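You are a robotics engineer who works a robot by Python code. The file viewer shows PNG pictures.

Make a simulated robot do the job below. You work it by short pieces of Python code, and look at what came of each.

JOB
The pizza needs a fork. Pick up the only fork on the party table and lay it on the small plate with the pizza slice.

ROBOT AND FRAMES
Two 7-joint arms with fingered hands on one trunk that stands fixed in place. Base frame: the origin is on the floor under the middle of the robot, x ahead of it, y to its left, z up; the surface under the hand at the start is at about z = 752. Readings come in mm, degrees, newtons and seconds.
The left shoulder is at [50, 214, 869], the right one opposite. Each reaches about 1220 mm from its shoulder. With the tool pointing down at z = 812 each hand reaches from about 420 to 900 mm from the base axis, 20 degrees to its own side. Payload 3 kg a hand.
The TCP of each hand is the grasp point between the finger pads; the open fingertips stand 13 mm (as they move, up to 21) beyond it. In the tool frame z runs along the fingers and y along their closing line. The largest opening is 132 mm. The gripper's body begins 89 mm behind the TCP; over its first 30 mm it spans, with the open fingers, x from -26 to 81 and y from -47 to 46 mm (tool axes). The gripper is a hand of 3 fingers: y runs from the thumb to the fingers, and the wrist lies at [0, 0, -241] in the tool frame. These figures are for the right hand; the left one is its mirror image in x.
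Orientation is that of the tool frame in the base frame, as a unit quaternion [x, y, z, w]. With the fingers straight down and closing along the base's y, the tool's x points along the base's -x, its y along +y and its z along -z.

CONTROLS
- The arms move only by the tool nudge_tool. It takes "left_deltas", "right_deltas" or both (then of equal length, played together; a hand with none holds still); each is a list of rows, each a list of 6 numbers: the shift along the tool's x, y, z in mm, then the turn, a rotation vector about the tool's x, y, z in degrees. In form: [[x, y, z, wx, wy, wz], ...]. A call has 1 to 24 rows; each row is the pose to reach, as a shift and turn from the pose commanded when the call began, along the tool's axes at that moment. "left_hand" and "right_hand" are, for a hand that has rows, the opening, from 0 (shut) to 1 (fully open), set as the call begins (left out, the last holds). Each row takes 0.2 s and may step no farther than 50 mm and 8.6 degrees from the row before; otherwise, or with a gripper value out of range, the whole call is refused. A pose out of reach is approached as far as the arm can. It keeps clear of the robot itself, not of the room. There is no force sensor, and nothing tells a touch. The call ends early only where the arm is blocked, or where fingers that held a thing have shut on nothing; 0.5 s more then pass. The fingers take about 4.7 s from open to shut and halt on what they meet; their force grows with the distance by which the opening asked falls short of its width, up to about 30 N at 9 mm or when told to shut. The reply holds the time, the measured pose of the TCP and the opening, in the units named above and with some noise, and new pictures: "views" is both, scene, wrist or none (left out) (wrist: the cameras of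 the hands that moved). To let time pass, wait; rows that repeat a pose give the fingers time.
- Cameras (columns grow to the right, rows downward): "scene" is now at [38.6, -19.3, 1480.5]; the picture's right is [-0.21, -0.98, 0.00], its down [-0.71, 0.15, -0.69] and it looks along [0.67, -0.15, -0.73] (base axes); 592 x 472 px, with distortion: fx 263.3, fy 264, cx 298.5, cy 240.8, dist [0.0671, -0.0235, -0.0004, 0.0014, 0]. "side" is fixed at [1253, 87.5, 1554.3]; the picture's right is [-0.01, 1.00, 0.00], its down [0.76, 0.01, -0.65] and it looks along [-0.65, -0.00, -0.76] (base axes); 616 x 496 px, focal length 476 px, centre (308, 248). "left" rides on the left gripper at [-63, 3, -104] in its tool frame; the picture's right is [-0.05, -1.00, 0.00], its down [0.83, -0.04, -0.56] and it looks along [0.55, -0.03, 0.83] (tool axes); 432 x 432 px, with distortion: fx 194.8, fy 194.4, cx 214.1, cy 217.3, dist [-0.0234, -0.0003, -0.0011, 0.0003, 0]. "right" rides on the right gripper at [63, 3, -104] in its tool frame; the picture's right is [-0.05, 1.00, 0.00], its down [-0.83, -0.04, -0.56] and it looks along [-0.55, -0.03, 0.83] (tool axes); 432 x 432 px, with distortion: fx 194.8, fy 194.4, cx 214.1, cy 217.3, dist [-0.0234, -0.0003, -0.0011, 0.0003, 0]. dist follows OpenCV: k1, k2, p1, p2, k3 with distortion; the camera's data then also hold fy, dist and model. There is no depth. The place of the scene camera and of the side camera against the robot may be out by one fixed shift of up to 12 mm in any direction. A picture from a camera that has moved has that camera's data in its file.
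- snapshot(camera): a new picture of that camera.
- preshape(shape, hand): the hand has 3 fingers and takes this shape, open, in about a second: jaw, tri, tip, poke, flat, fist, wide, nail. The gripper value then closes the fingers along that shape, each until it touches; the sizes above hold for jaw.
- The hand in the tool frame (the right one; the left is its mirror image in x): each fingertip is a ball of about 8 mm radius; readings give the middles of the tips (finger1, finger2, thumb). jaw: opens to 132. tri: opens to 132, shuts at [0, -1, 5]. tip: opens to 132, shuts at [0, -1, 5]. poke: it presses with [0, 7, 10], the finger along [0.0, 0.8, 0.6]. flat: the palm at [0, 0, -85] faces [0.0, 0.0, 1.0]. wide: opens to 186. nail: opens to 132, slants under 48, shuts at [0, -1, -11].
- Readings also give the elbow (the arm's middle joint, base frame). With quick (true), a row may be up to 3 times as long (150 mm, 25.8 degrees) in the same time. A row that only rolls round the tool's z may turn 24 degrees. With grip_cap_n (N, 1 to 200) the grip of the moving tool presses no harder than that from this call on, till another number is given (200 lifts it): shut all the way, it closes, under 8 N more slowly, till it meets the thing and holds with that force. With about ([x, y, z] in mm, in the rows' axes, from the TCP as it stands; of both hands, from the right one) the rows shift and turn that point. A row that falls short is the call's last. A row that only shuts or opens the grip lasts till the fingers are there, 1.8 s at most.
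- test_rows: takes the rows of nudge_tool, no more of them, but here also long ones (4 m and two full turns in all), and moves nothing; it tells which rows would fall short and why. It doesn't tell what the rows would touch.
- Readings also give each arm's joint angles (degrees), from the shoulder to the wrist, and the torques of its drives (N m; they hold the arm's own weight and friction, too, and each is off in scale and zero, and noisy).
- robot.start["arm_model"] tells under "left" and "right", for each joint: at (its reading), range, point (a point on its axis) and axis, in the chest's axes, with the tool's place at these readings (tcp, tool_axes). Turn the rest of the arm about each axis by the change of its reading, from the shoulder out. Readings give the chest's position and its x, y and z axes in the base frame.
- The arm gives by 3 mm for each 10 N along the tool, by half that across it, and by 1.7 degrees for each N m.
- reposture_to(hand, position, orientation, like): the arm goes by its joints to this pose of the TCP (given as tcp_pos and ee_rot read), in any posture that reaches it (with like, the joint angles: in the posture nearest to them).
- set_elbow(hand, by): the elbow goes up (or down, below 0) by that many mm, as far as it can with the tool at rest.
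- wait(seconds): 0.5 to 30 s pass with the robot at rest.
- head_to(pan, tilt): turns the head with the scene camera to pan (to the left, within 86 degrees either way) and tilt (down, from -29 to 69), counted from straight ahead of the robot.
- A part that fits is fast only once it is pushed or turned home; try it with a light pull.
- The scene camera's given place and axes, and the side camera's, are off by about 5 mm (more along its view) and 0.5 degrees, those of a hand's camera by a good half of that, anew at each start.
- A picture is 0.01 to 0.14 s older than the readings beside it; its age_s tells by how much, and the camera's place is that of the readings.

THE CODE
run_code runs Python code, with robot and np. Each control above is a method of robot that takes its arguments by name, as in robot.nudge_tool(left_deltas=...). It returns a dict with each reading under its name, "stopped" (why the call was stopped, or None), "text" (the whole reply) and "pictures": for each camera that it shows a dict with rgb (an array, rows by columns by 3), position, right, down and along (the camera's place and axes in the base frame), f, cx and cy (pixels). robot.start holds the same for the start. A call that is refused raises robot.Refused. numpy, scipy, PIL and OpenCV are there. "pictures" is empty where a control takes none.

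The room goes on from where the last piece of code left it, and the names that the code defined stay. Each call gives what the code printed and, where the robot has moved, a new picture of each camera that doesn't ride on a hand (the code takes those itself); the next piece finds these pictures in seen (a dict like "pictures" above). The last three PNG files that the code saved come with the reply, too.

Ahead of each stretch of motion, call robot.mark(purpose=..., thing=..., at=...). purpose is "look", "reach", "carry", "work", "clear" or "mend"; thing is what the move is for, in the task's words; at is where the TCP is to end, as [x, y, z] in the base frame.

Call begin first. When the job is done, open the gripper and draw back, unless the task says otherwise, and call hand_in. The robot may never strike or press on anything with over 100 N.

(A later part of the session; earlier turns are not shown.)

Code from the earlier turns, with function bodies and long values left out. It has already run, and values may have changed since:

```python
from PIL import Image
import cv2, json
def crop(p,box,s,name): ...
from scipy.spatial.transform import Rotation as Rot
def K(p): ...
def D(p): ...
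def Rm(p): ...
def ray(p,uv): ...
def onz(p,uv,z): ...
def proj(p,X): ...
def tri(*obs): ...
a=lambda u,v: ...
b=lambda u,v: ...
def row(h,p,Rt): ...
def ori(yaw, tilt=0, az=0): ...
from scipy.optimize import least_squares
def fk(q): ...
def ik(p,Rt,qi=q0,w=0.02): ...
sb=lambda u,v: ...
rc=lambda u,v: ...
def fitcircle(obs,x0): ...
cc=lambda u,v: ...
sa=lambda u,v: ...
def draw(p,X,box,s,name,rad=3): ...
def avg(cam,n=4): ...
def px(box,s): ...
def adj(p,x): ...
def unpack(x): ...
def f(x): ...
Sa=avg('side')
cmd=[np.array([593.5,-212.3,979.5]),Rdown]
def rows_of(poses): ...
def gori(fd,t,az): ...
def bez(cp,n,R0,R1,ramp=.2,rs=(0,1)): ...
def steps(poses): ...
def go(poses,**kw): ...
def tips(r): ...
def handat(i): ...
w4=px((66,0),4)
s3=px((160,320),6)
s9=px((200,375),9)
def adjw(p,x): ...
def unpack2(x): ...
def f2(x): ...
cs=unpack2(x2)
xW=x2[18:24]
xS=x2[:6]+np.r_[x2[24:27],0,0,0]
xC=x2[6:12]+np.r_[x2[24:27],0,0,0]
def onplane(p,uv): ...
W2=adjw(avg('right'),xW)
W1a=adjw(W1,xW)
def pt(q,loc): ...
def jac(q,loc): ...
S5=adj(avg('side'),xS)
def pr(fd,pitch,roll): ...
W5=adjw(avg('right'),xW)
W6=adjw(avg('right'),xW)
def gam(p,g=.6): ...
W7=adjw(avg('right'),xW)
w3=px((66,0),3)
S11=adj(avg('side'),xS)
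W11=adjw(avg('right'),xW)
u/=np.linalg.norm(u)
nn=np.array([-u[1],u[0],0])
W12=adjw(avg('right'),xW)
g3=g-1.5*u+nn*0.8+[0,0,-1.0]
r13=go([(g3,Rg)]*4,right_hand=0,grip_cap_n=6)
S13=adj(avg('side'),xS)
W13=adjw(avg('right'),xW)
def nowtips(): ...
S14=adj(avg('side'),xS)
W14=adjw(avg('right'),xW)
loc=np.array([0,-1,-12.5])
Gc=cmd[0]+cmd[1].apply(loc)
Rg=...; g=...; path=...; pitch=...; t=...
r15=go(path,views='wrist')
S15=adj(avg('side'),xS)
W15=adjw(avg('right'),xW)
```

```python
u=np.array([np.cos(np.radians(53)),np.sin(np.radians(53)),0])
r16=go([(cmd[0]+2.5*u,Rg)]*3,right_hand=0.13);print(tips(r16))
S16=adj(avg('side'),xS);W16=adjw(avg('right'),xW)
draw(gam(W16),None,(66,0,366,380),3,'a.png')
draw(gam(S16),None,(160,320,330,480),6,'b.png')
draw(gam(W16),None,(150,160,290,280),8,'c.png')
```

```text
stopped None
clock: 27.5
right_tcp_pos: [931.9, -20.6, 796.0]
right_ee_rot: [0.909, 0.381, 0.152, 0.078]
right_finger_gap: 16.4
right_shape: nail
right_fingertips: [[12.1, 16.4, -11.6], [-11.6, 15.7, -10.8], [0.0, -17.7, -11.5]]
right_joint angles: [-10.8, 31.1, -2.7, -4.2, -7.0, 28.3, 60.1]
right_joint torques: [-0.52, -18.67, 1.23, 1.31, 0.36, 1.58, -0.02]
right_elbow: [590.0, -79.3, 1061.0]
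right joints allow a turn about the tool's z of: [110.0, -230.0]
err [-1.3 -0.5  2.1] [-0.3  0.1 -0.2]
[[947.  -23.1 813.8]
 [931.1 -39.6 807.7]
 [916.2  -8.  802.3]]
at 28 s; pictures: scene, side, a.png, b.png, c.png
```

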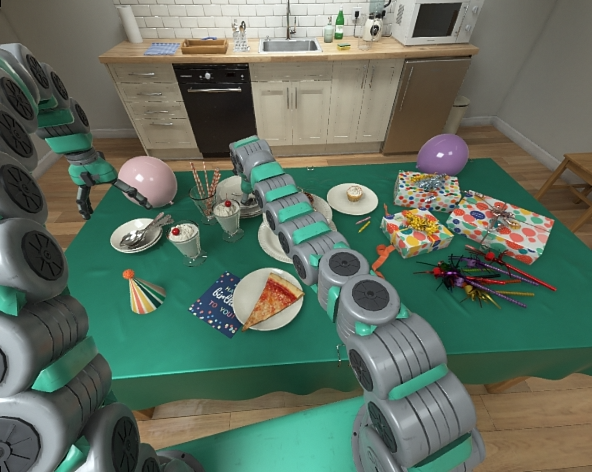

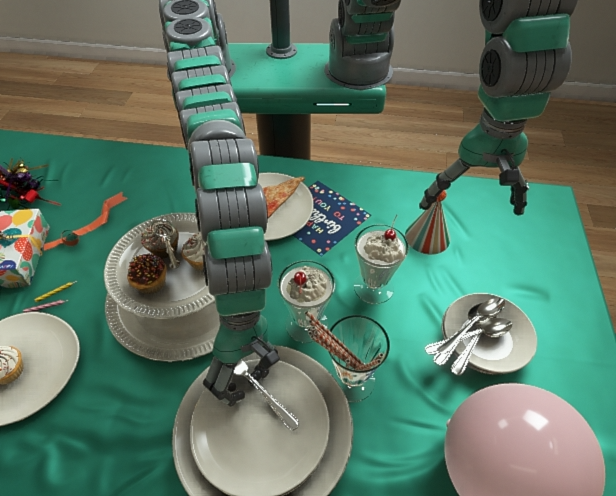

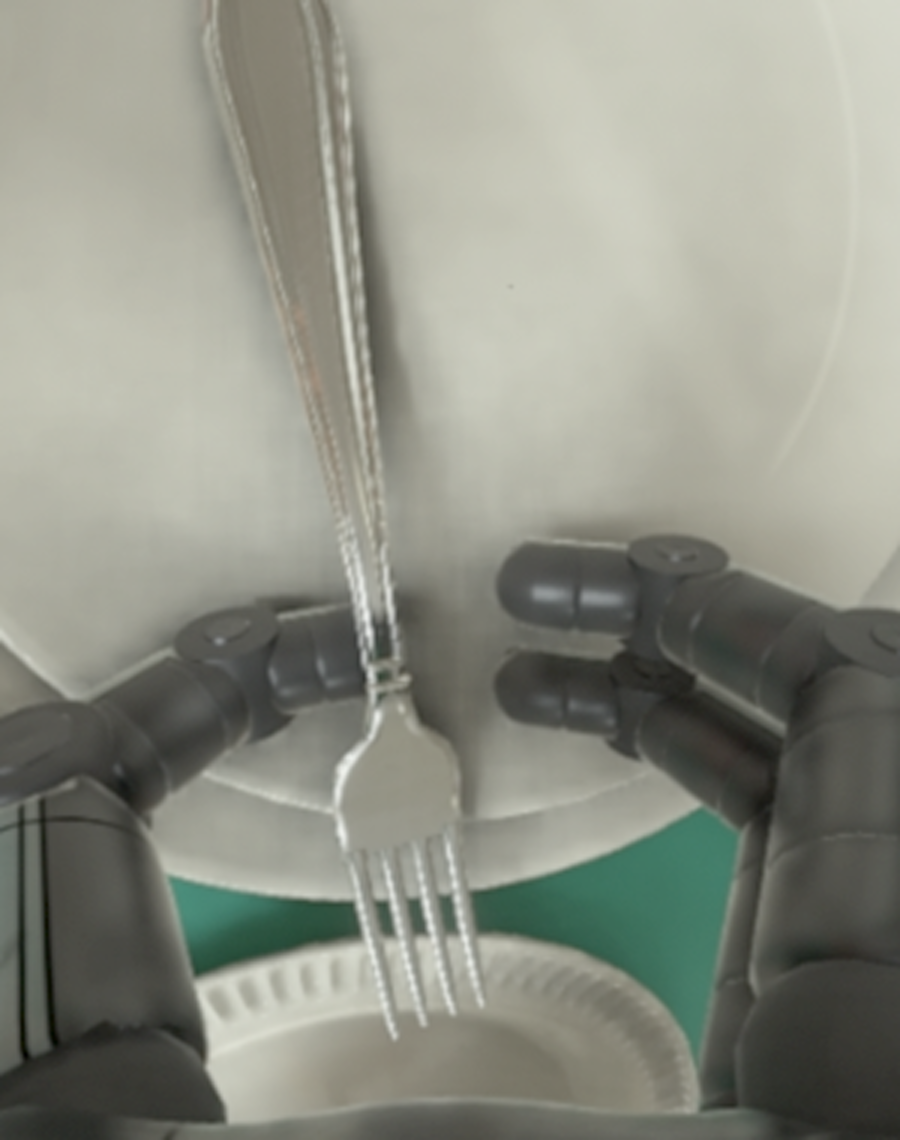

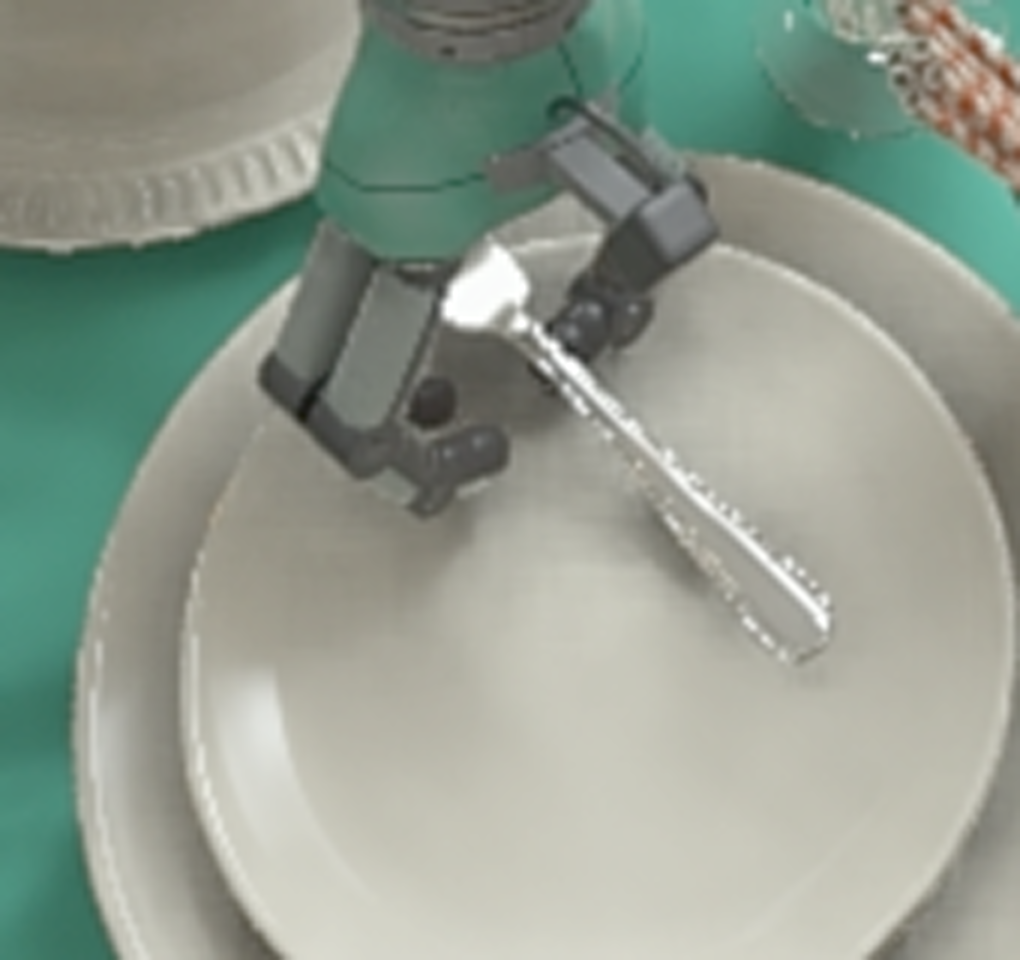

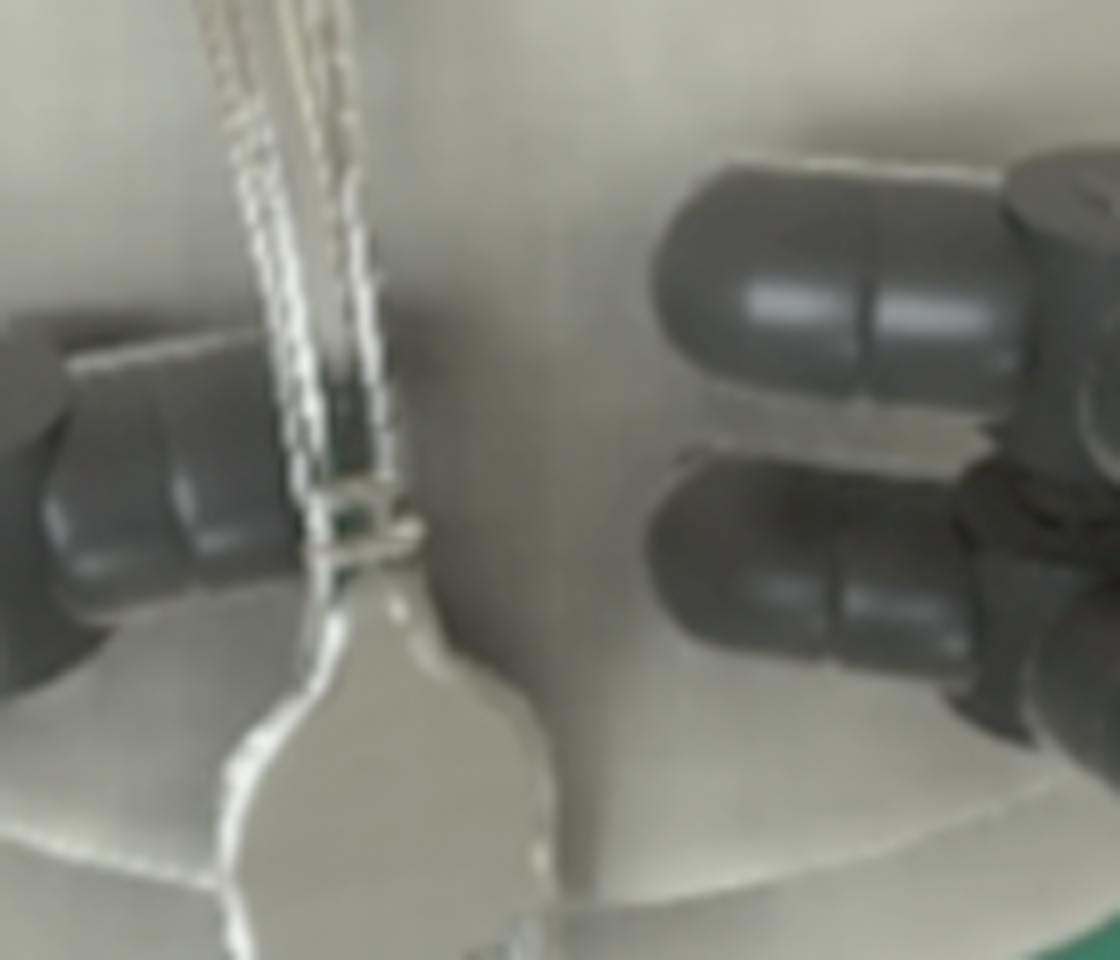

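```python
names=['end','tL','tR','root','ring']
O=[(0,W1a,w4,[(566,151),(576,997),(652,987),(595,831),(602,660)]),(0,W2,w4,[(540,84),(556,1252),(660,1232),(585,1022),(594,812)]),(0,cs['S'],s9,[(985,762),(172,110),(100,200),(312,280),None]),
(1,W5,w4,[(604,263),(400,1126),(491,1131),(466,945),(523,781)]),(1,W6,w4,[(458,82),(597,1163),(686,1134),(592,955),(586,768)]),(1,W7,w3,[(376,0),(424,981),(501,955),(436,798),(441,634)]),(1,S5,s3,[(840,880),(436,323),None,(496,457),None]),
(2,W11,w3,[(481,88),(367,1008),(456,999),(410,806),(452,632)]),(2,W12,w3,[(376,-2),(425,1012),(512,994),(443,823),(444,660)]),(2,S11,s3,[(680,763),None,None,(452,283),None]),
(3,W16,w3,[None,(395,1040),(484,1008),(400,846),(386,676)]),(3,S16,s3,[(815,655),None,None,None,None]),
(4,W15,w3,[None,(472,1037),(556,1000),(463,838),(442,676)]),(4,S15,s3,[(805,650),None,None,None,None])]
def unp(x):
    M=np.array([[x[0],0,0],[0,x[1],x[2]],[0,-x[1],x[2]],[x[3],0,0],[x[4],0,x[5]]])
    return M,[x[6+6*i:9+6*i]+Rot.from_euler('ZYX',x[9+6*i:12+6*i],degrees=True).apply(M) for i in range(5)]
def f3(x):
    M,Ps=unp(x);r=[]
    for j,(i,p,cv,uvs) in enumerate(O):
        side=p['f']>400
        q=adj(p,np.r_[x[36:39],0,0,0]) if side else adjw(p,x[39:45]+x[45+6*j:51+6*j])
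        for k,uv in enumerate(uvs):
            if uv:r+=list((proj(q,Ps[i][k])[0]-cv(*uv))/.5)
    r+=list(x[36:39]/1.5)+list(x[39:45]/[1,1,1,.25,.25,.25])+list(x[45:]/np.tile([.4,.4,.4,.1,.1,.1],len(O)))
    r+=[(Ps[3][0][2]-Ps[2][0][2])/.3,(Ps[4][0][2]-Ps[2][0][2])/.3,(Ps[0][3][2]-Ps[1][3][2])/.3]+[x[11+6*i]/4 for i in range(5)]
    return np.array(r)
x0=np.r_[187,9.7,7,39,78,12,936,-68,792,57,0,0,911,-53,792,43,0,0,860,-60,806,31,4,0,870,-78,808,50,5,0,875,-85,812,54,6,0,np.zeros(9+6*len(O))]
s=least_squares(f3,x0);M,Ps=unp(s.x);print(M,np.sqrt(np.mean(s.fun**2)),s.x[36:45])
for i in range(5):print(i,s.x[9+6*i:12+6*i],Ps[i].round(1).tolist(),'root r',np.linalg.norm(Ps[i][3][:2]-[986.4,9.1]).round(1))
x3=s.x
```

```text
[[184.5   0.    0. ]
 [  0.    9.5  11.1]
 [  0.   -9.5  11.1]
 [ 37.2   0.    0. ]
 [ 76.4   0.   12.6]] 0.7654041681182024 [-0.7 -1.5  1.1 -0.7  0.1  0.2 -0.3  0.2  0.6]
0 [56.9 -2.4 -1. ] [[1037.5, 86.4, 798.2], [928.4, -63.1, 801.4], [944.4, -73.5, 801.7], [957.1, -36.8, 792.1], [978.0, -4.4, 806.2]] root r 54.5
1 [41.5 -1.7  3.6] [[1048.9, 71.9, 796.3], [904.7, -44.0, 802.4], [917.3, -58.2, 801.2], [938.7, -25.7, 791.9], [968.2, -0.6, 805.6]] root r 59.1
2 [29.5  4.3  2.3] [[1020.3, 30.9, 792.9], [856.4, -51.3, 818.0], [865.7, -68.0, 817.2], [892.5, -41.4, 803.8], [927.5, -22.2, 813.4]] root r 106.7
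3 [45.9  6.4  4.4] [[992.0, 63.9, 792.9], [859.0, -60.7, 825.1], [872.5, -74.1, 823.6], [890.1, -41.1, 809.2], [918.8, -12.9, 817.3]] root r 108.6
4 [50.4  6.9  2.9] [[990.1, 61.1, 792.9], [867.3, -73.2, 826.4], [881.9, -85.4, 825.4], [896.9, -51.5, 810.4], [923.1, -20.8, 818.2]] root r 108.1
at 28 s; pictures: none, as the robot has not moved
```

```python
u=np.array([np.cos(np.radians(47)),np.sin(np.radians(47)),0])
b0=cmd[0]+cmd[1].apply([0,-17.5,-11.7]);b1=b0+9*u+[0,0,4.5];print(b0,b1)
def thumb(o):return np.array([0,-(o/2+9),-11.7+max(0,o-48)*.34])
N=13
for pe in (17,18,19,20,21,22,23):
    path=[]
    for k in range(1,N+1):
        o=min(17+5.6*k,86);Rt=pr(47,12.5+(pe-12.5)*min(1,(k/12)**.8),15);bb=b0+(b1-b0)*[min(1,k/6),min(1,k/6),min(1,k/2)]
        path.append((bb-Rt.apply(thumb(o)),Rt))
    t=robot.test_rows(right_deltas=rows_of(path))['text']
    if t.startswith('every'):break
print(pe,t);assert t.startswith('every')
robot.mark(purpose='mend',thing='the fork',at=list(map(float,path[-1][0])))
r17=go(path,right_hand=86/132);print(tips(r17))
S17=adj(avg('side'),xS);W17=adjw(avg('right'),xW)
draw(gam(W17),None,(0,0,432,400),3,'a.png')
draw(gam(S17),None,(160,320,330,480),6,'b.png')
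```

```text
[917.6  -7.6 800.5] [923.7  -1.  805. ]
19 every row is in reach
right fingertips at the last pose, as now bent (base frame): [[970.0, -43.0, 838.0], [954.0, -59.0, 830.0], [939.0, -26.0, 826.0]]
stopped None
clock: 30.4
right_tcp_pos: [954.1, -37.3, 819.8]
right_ee_rot: [0.903, 0.375, 0.203, 0.054]
right_finger_gap: 85.2
right_shape: nail
right_fingertips: [[12.0, 50.9, 5.5], [-12.3, 51.1, 4.7], [-0.3, -49.9, 3.7]]
right_joint angles: [-16.2, 33.3, 3.3, -8.5, 0.2, 29.9, 54.9]
right_joint torques: [1.01, -25.16, 2.89, -2.95, 0.08, -0.37, 0.11]
right_elbow: [595.9, -95.9, 1035.5]
right joints allow a turn about the tool's z of: [120.0, -230.0]
err [-2.9  1.2  1. ] [-0.1  0.2 -0.6]
[[997.3 -64.9 831.4]
 [981.7 -82.1 824.3]
 [922.7  -1.7 803.9]]
at 30 s; pictures: scene, side, a.png, b.png
```

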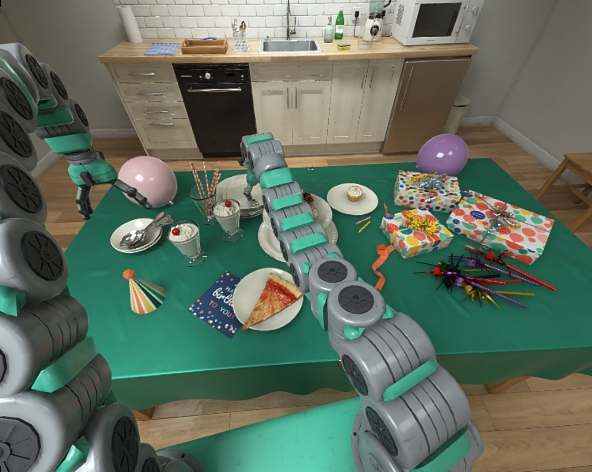

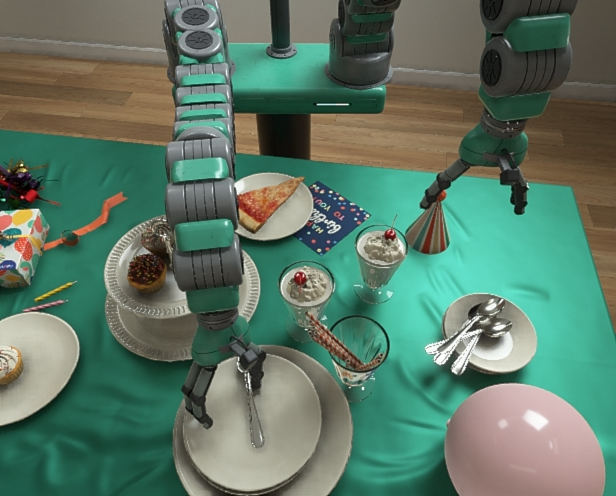

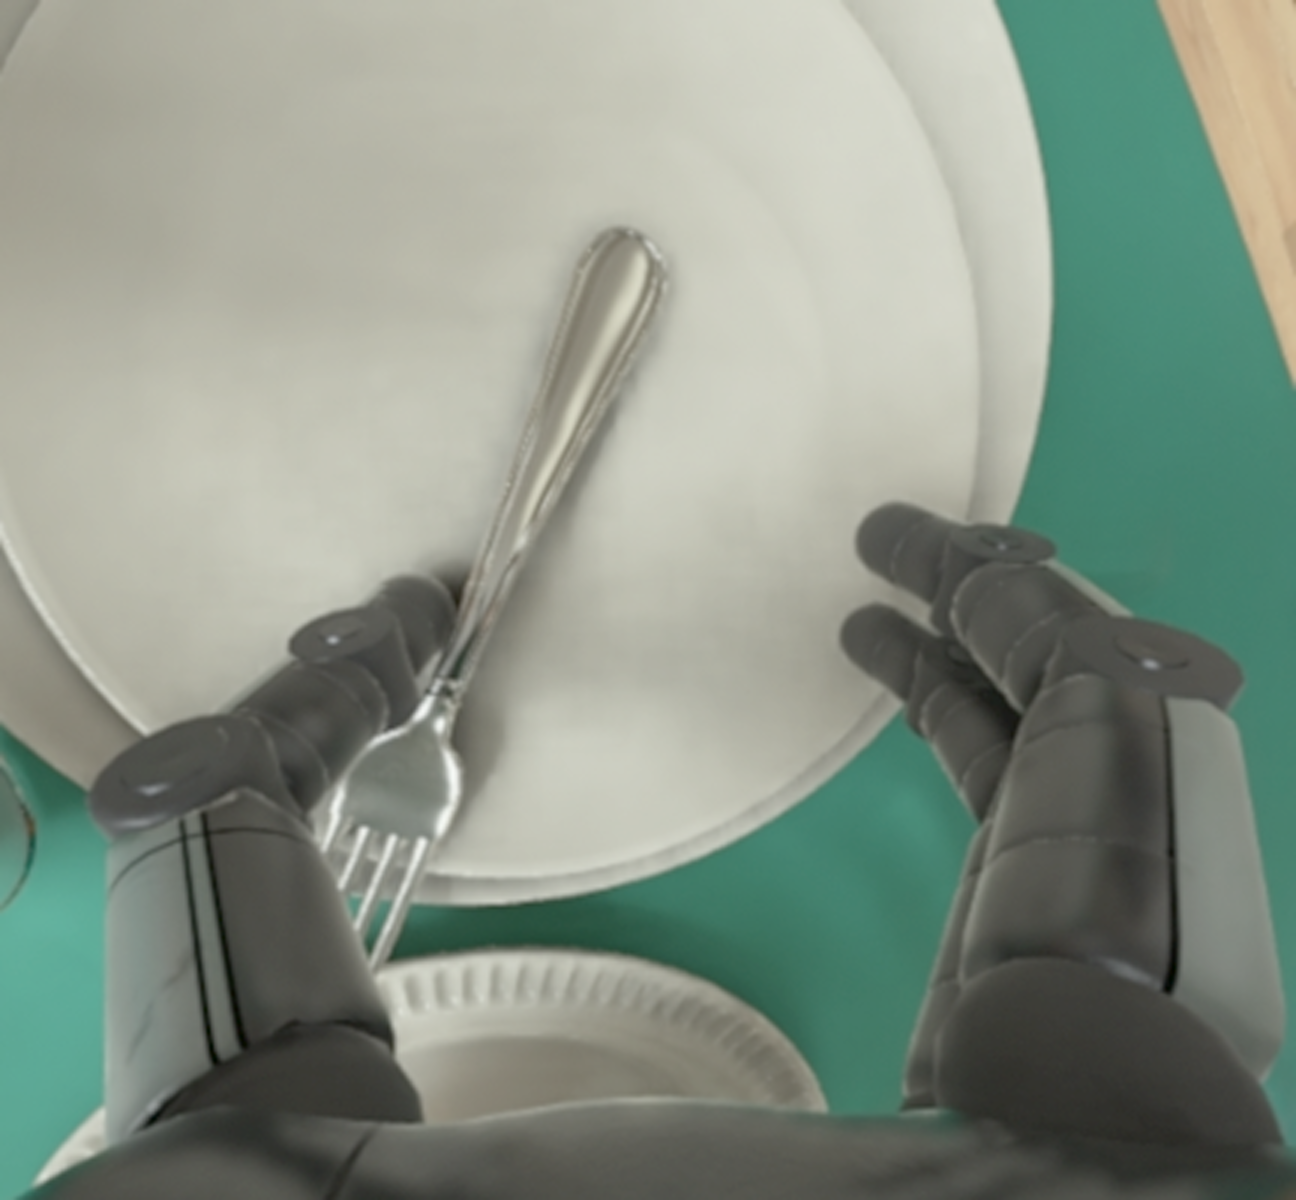

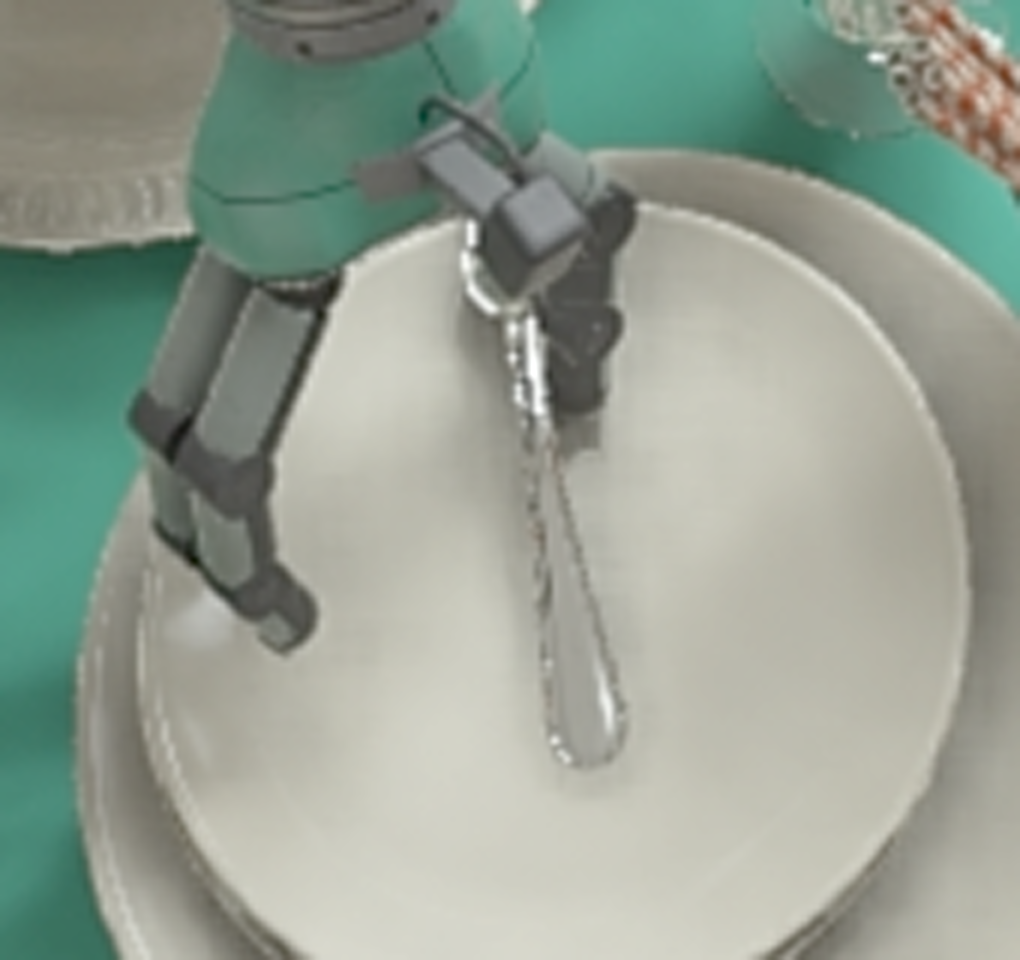

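```python
f3x=px((0,0),3)
C17=adj(avg('scene'),xC);S17=adj(avg('side',6),xS);W17=adjw(avg('right',6),xW)
def corrS(p):return adj(p,np.r_[x3[36:39],0,0,0])
def corrW(p):return adjw(p,x3[39:45])
def fitfork(obs,x0,extra=None):
    def f(x):
        Pp=x[:3]+Rot.from_euler('ZYX',x[3:],degrees=True).apply(M);r=[]
        for p,cv,uvs in obs:
            for k,uv in enumerate(uvs):
                if uv:r+=list((proj(p,Pp[k])[0]-cv(*uv))/.5)
        return np.r_[r,x[5]/(extra or 6)]
    s=least_squares(f,x0);return s.x,s.x[:3]+Rot.from_euler('ZYX',s.x[3:],degrees=True).apply(M),np.sqrt(np.mean(s.fun**2))
print(fitfork([(corrW(W17),f3x,[(630,228),None,None,(380,833),(444,692)]),(corrS(S17),s3,[(590,768),None,None,None,None])],[840,-30,805,10,4,0]))
def rect(p,z,c,half=140,sc=3):
    gx,gy=np.meshgrid(np.arange(-half,half,1/sc),np.arange(-half,half,1/sc),indexing='ij')
    X=np.c_[c[0]+gx.ravel(),c[1]+gy.ravel(),np.full(gx.size,z)];cc_=(X-p['position'])@Rm(p).T;xn=cc_[:,:2]/cc_[:,2:];r2=(xn**2).sum(1);d=D(p)
    uv=xn*(1+d[0]*r2+d[1]*r2**2)[:,None]*[p['f'],p.get('fy',p['f'])]+[p['cx'],p['cy']]
    uv=uv.reshape(gx.shape+(2,)).astype(np.float32);return cv2.remap(np.asarray(p['rgb']).astype(np.uint8),uv[...,0],uv[...,1],cv2.INTER_CUBIC)
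def hp(im):
    g_=im.astype(np.float32).mean(2);return np.clip(128+14*(cv2.GaussianBlur(g_,(0,0),2)-cv2.GaussianBlur(g_,(0,0),14)),0,255).astype(np.uint8)
Image.fromarray(np.hstack([hp(rect(W6,788,(986,9))),hp(rect(W17,790,(974,-3)))])).save('a.png')
Image.fromarray(np.hstack([rect(adj(Sa,xS),798,(960,9),160),rect(S17,798,(960,9),160)])).save('b.png')
draw(C17,None,(205,130,305,230),10,'c.png')
```

```text
(array([843.2, -35.9, 804.8,  13.9,   3.7,   4.1]), array([[1021.9,    8.1,  793. ],
       [ 841.8,  -27.3,  816.5],
       [ 846.3,  -45.8,  815.1],
       [ 879.3,  -27. ,  802.4],
       [ 918.2,  -18.4,  812.4]]), np.float64(0.6435225948549873))
at 30 s; pictures: a.png, b.png, c.png
```

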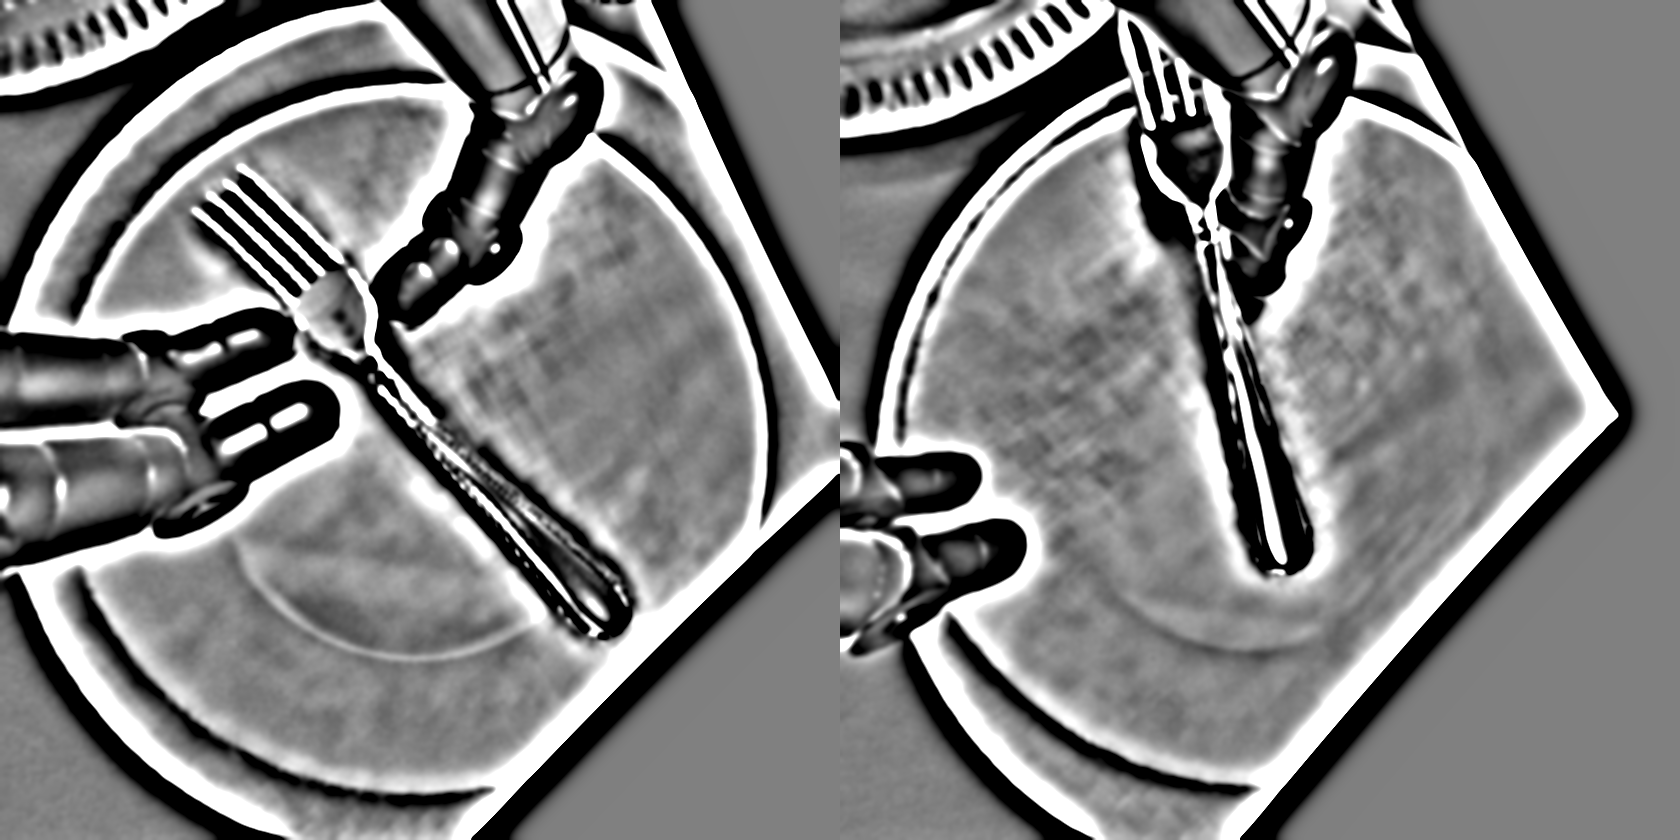

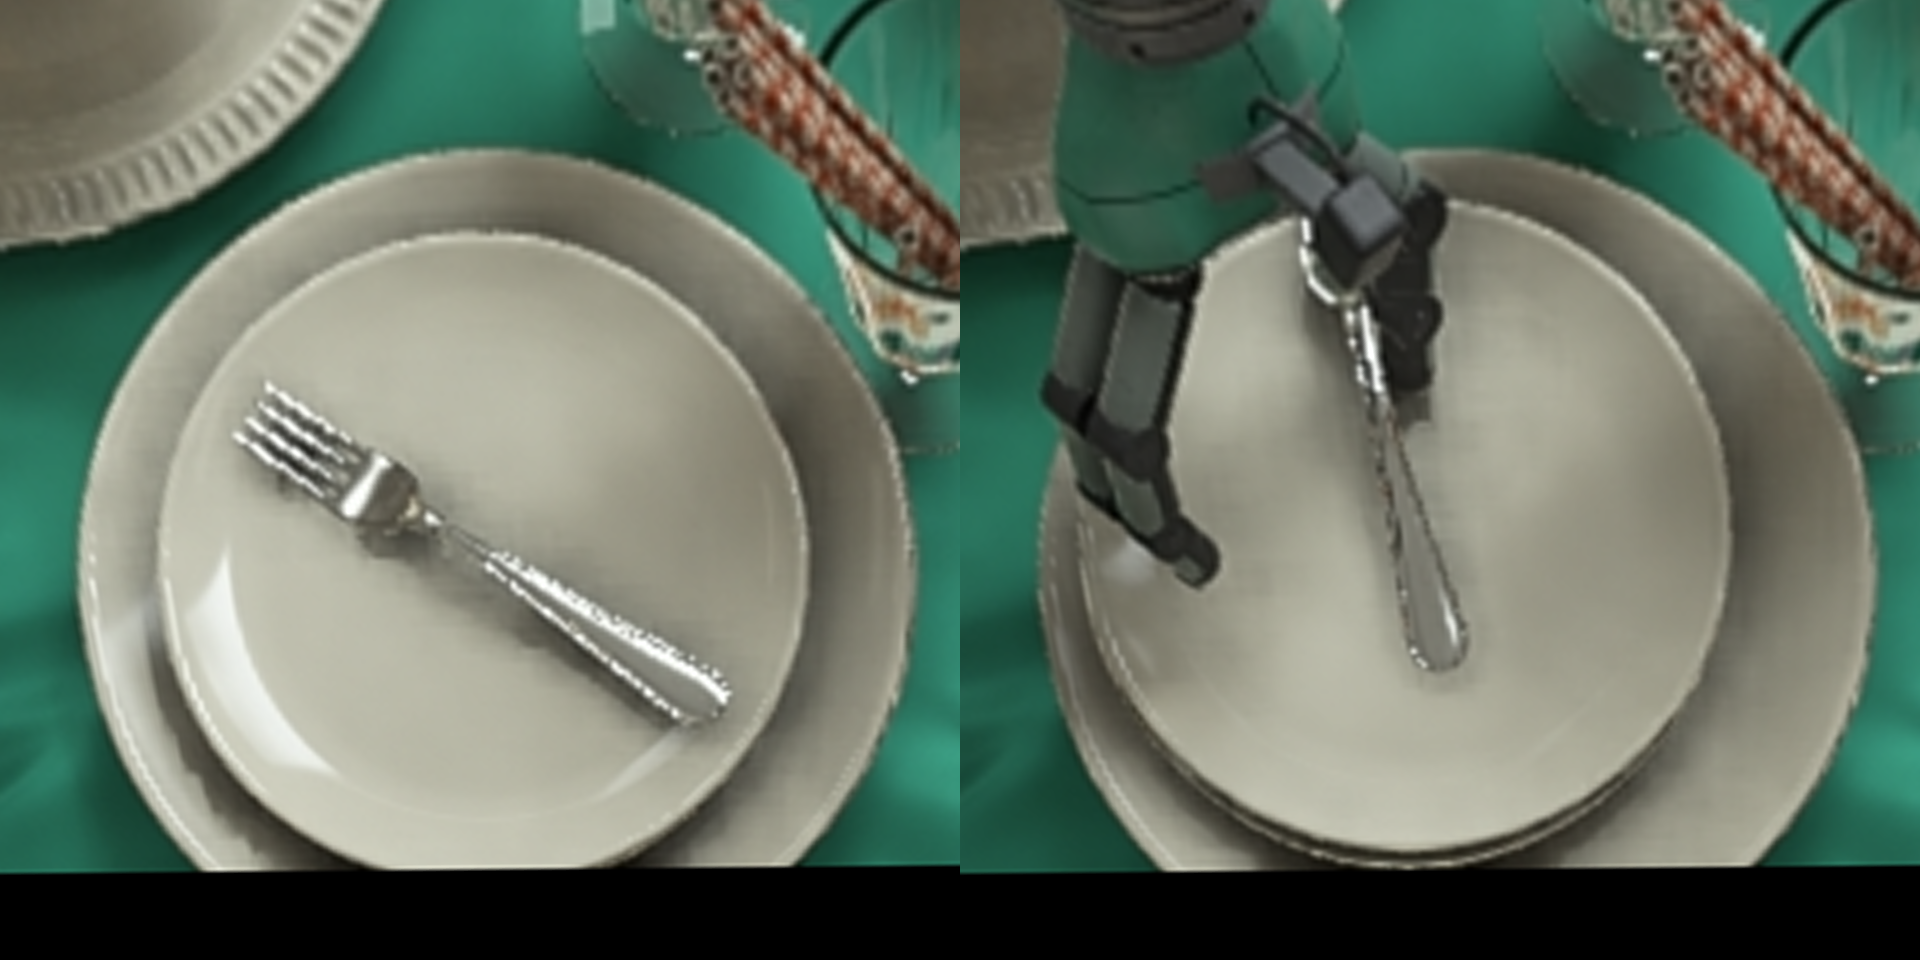

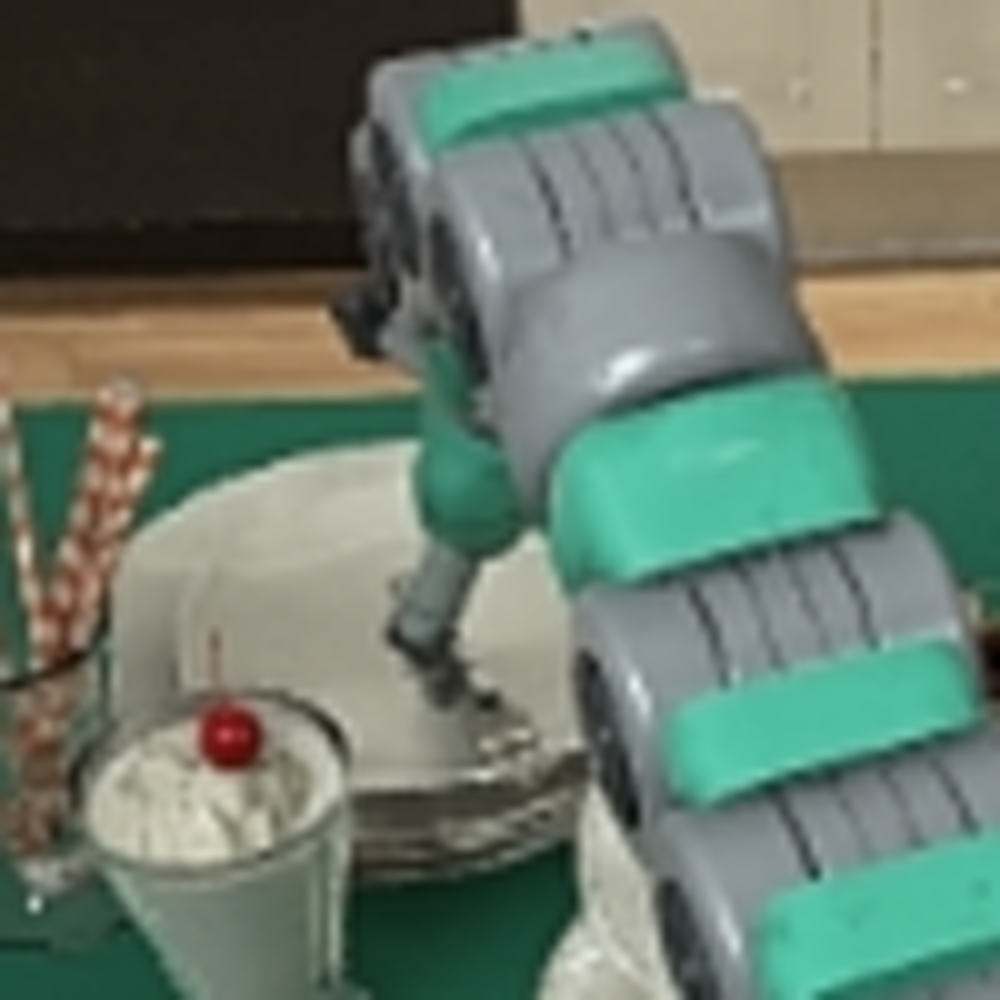

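```python
def dirv(a):return np.array([np.cos(np.radians(a)),np.sin(np.radians(a)),0])
loc=np.array([0,-.8,-11.8]);G=np.array([918.2,-18.4,812.8])+8*dirv(13.9)
for pitch in (18,19,20,21,22):
    Rg=pr(13.9,pitch,0);g=G-Rg.apply(loc)
    pa=bez([cmd[0],g+[-3,0,20]],9,cmd[1],Rg,ramp=.25)
    dz=[0,0,0,0,0,0,0,0,0,.2,.5,.8,.95,1,1,1,1,1]
    full=[(pa[min(i,8)][0]+np.array([3,0,-20])*dz[i],pa[min(i,8)][1]) for i in range(18)]
    t=robot.test_rows(right_deltas=rows_of(full))['text']
    if t.startswith('every'):break
print(pitch,t,steps(full));assert t.startswith('every')
print(np.array([p+Rt.apply([0,-50,4]) for p,Rt in full[:9]]))
robot.mark(purpose='mend',thing='the fork',at=list(map(float,g)))
r=go(full[:3]);print(tips(r))
r18=go(full[3:],right_hand=9/132);print(tips(r18))
S18=corrS(adj(avg('side'),xS));W18=corrW(adjw(avg('right'),xW))
draw(gam(W18),None,(66,0,366,380),3,'a.png')
draw(gam(S18),None,(160,320,330,480),6,'b.png')
draw(gam(W18),None,(150,160,290,280),8,'c.png')
```

```text
18 every row is in reach
right fingertips at the last pose, as now bent (base frame): [[953.0, -63.0, 802.0], [931.0, -68.0, 794.0], [917.0, 32.0, 799.0]] (np.float64(6.067124524847002), np.float64(4.539326423389096))
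[[925.6  -0.7 803.5]
 [924.1   3.4 805.1]
 [922.3   8.9 807.2]
 [920.7  14.1 809.3]
 [919.3  19.2 811.5]
 [918.   23.9 813.6]
 [916.9  28.3 815.7]
 [916.2  31.4 817.2]
 [915.9  32.5 817.8]]
stopped None
clock: 31.5
right_tcp_pos: [945.7, -31.3, 820.1]
right_ee_rot: [0.932, 0.306, 0.193, 0.034]
right_finger_gap: 85.1
right_shape: nail
right_fingertips: [[12.0, 50.9, 5.5], [-12.3, 51.1, 4.7], [-0.2, -51.9, 3.8]]
right_joint angles: [-18.2, 33.2, 4.5, -8.4, 0.9, 30.5, 63.6]
right_joint torques: [1.55, -25.05, 2.38, -7.15, 0.07, 0.02, 0.04]
right_elbow: [592.1, -89.7, 1038.3]
right joints allow a turn about the tool's z of: [110.0, -240.0]
err [-2.6  0.9  0.5] [-0.2  0.4 -0.7]
[[985.  -65.3 828.3]
 [966.9 -79.6 820.9]
 [918.1  10.9 807.1]]
stopped None
clock: 34.5
right_tcp_pos: [928.0, -16.2, 802.7]
right_ee_rot: [0.979, 0.124, 0.159, -0.015]
right_finger_gap: 8.5
right_shape: nail
right_fingertips: [[12.6, 12.6, -9.2], [-11.9, 11.8, -10.1], [-0.4, -13.7, -11.5]]
right_joint angles: [-11.6, 30.8, -0.7, -4.1, 0.0, 28.6, 88.4]
right_joint torques: [1.25, -26.12, 2.83, -5.55, 0.26, -0.13, 0.0]
right_elbow: [594.8, -92.9, 1069.3]
right joints allow a turn about the tool's z of: [80.0, -260.0]
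err [-1.7  0.2  1.1] [-0.4  0.4 -0.6]
[[939.9 -26.  815.5]
 [916.9 -31.2 808.7]
 [920.7  -3.8 813.3]]
at 35 s; pictures: scene, side, a.png, b.png, c.png
```

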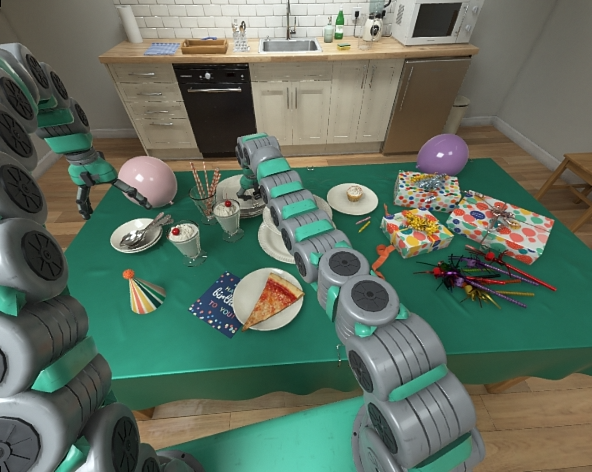

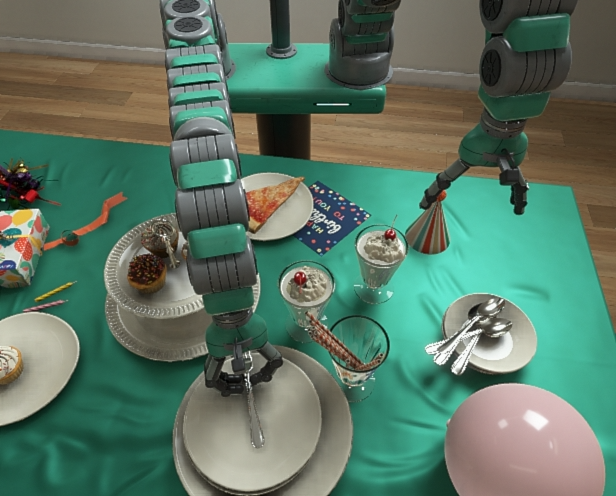

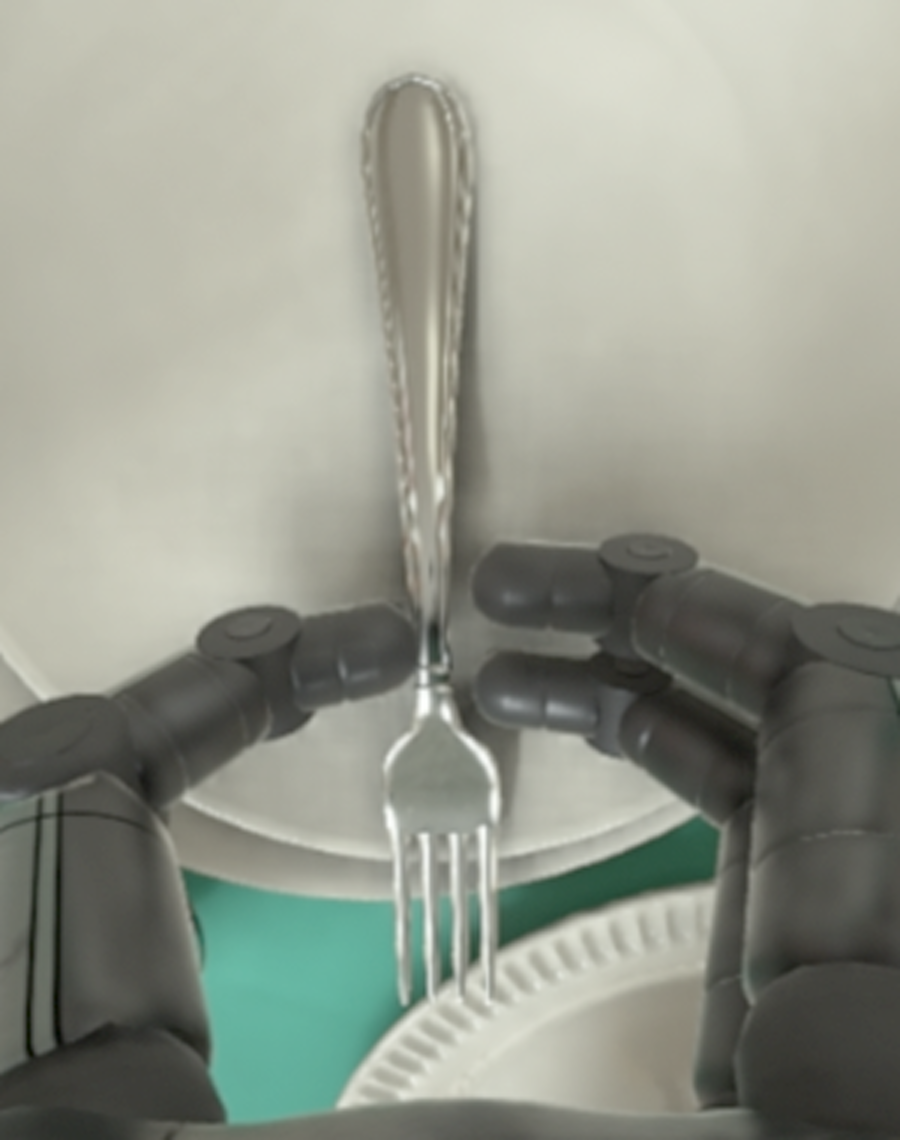

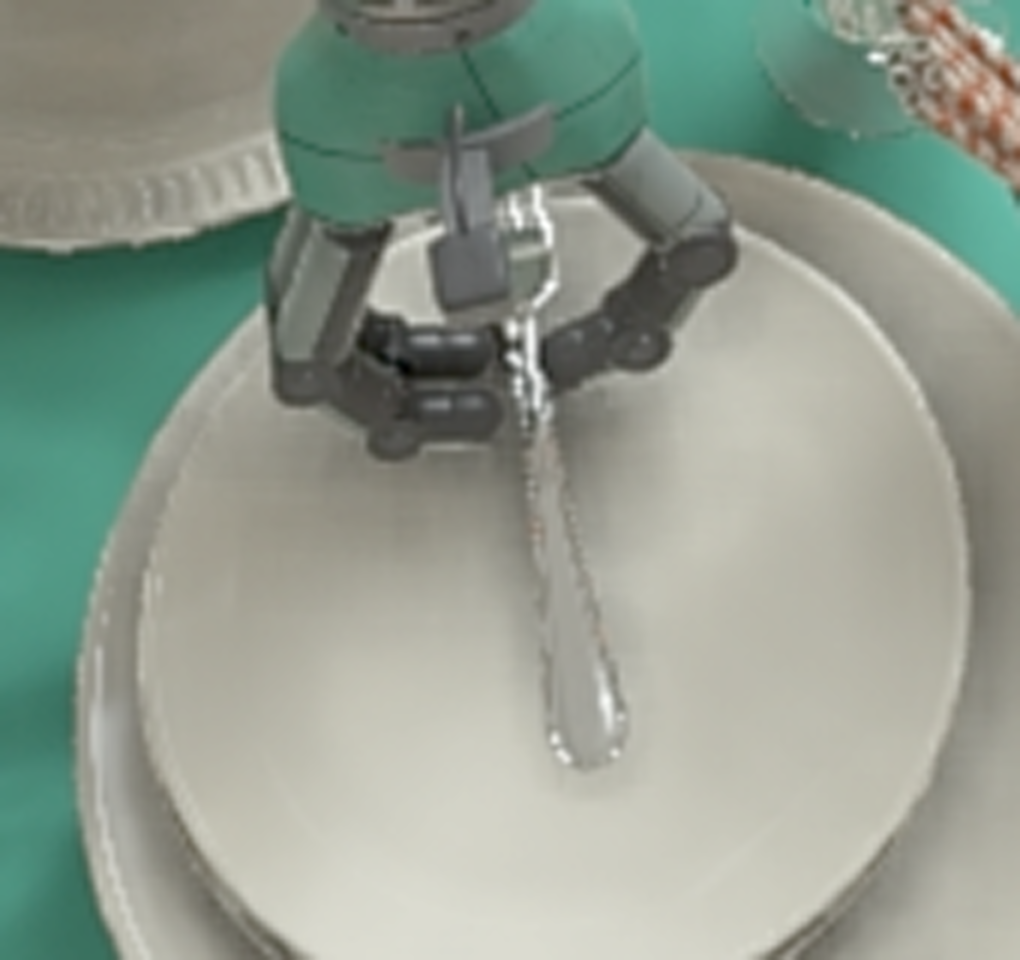

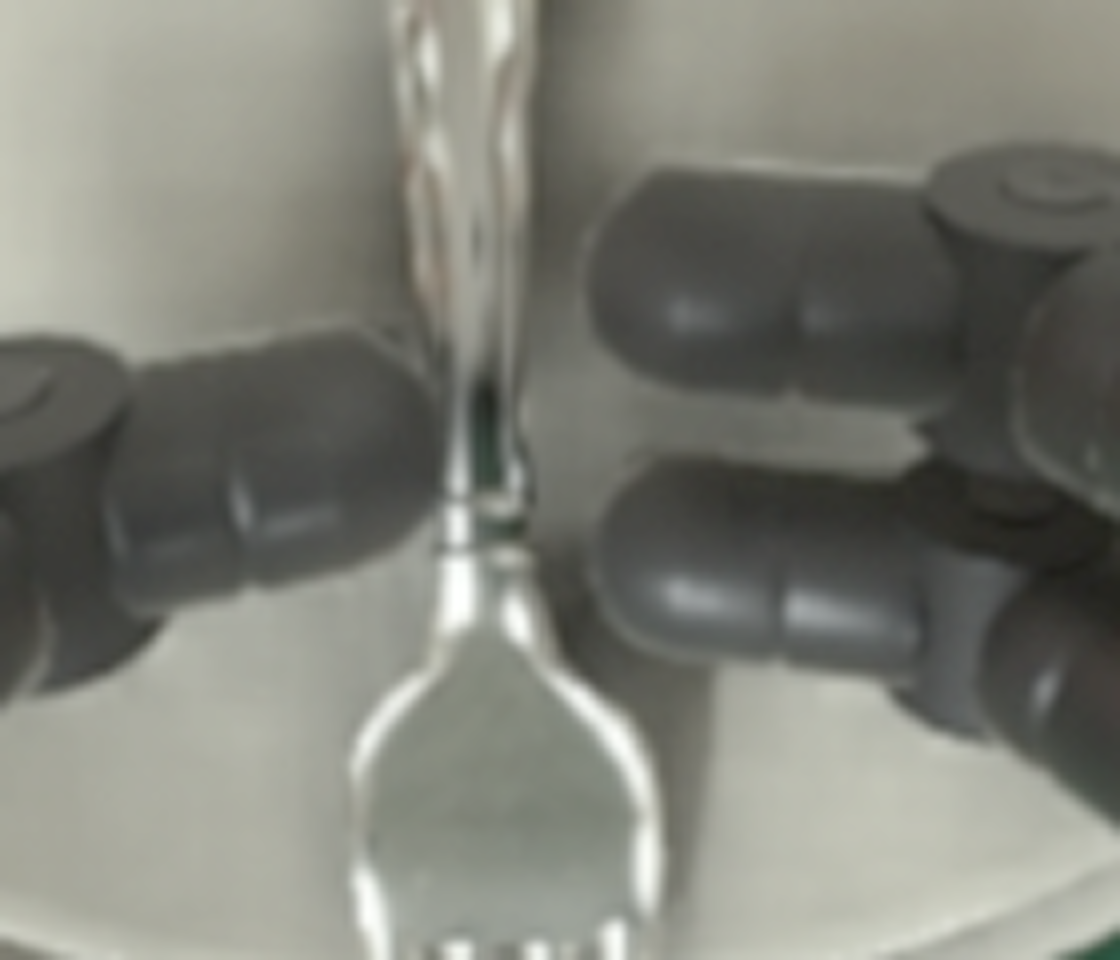

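```python
xf,Pf,e=fitfork([(corrW(W17),f3x,[(630,228),None,None,(380,833),(444,692)]),(S18,s3,[(590,768),None,None,None,None]),(W18,w3,[(414,73),(405,1006),(491,1003),(443,831),(433,677)])],[840,-30,805,10,4,0]);print(xf,Pf,e)
pc=np.array([975.4,-3.9,0]);G0=cmd[0]+cmd[1].apply(loc)
def Gof(f):return pc+99*dirv(193.5-36*f)+47*dirv(14-61*f)
N=14;T=np.linspace(0,1,400);v=np.minimum(1,np.minimum(T,1-T)/.25+.05);ee=np.cumsum(v);ee/=ee[-1]
for te in (18.5,19,20,21,22):
    path=[]
    for k in range(1,N+1):
        f_=np.interp(k/N,T,ee);Rt=gori(13.9-67*f_,18+(te-18)*f_,13.9+19*f_);Gk=Gof(f_)+(G0-Gof(0))*(1-f_);Gk[2]=G0[2]-1.5*f_
        path.append((Gk-Rt.apply(loc),Rt))
    t=robot.test_rows(right_deltas=rows_of(path+[(path[-1][0]+[2,0,-2],Rt)]))['text']
    if t.startswith('every'):break
print(te,t,steps(path),np.degrees(np.arcsin(Rt.as_matrix()[2])));assert t.startswith('every')
robot.mark(purpose='mend',thing='the fork',at=list(map(float,path[-1][0])))
r19=go(path,right_hand=5.5/132);print(tips(r19))
S19=corrS(adj(avg('side'),xS));W19=corrW(adjw(avg('right'),xW))
draw(gam(W19),None,(66,0,366,380),3,'a.png')
draw(gam(S19),None,(160,320,330,480),6,'b.png')
draw(gam(W19),None,(150,160,290,280),8,'c.png')
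```

```text
[842.5 -35.1 805.   13.3   4.    0.6] [[1021.6    7.3  792.1]
 [ 841.1  -25.8  816.1]
 [ 845.5  -44.4  816. ]
 [ 878.7  -26.6  802.4]
 [ 917.5  -17.5  812.2]] 1.8208633662740825
18.5 every row is in reach
right fingertips at the last pose, as now bent (base frame): [[914.0, -17.0, 805.0], [900.0, 2.0, 804.0], [926.0, 7.0, 815.0]] (np.float64(2.400097011655353), np.float64(6.570451465524489)) [  1.2 -18.5 -71.5]
stopped None
clock: 37.8
right_tcp_pos: [916.7, 0.6, 801.5]
right_ee_rot: [0.884, -0.438, 0.083, -0.14]
right_finger_gap: 3.2
right_shape: nail
right_fingertips: [[12.0, 8.3, -10.9], [-11.5, 8.5, -10.4], [0.3, -10.8, -12.3]]
right_joint angles: [-20.7, 30.3, 6.5, -3.1, 8.1, 28.2, 151.0]
right_joint torques: [0.98, -23.73, 2.47, -3.27, 0.26, 0.44, 0.0]
right_elbow: [593.0, -91.1, 1073.9]
right joints allow a turn about the tool's z of: [20.0, -330.0]
err [-1.8 -0.6  1.6] [ 0.2 -0.  -0.6]
[[914.8 -15.7 809.5]
 [900.6   3.1 808.3]
 [921.7   4.4 816.6]]
at 38 s; pictures: scene, side, a.png, b.png, c.png
```

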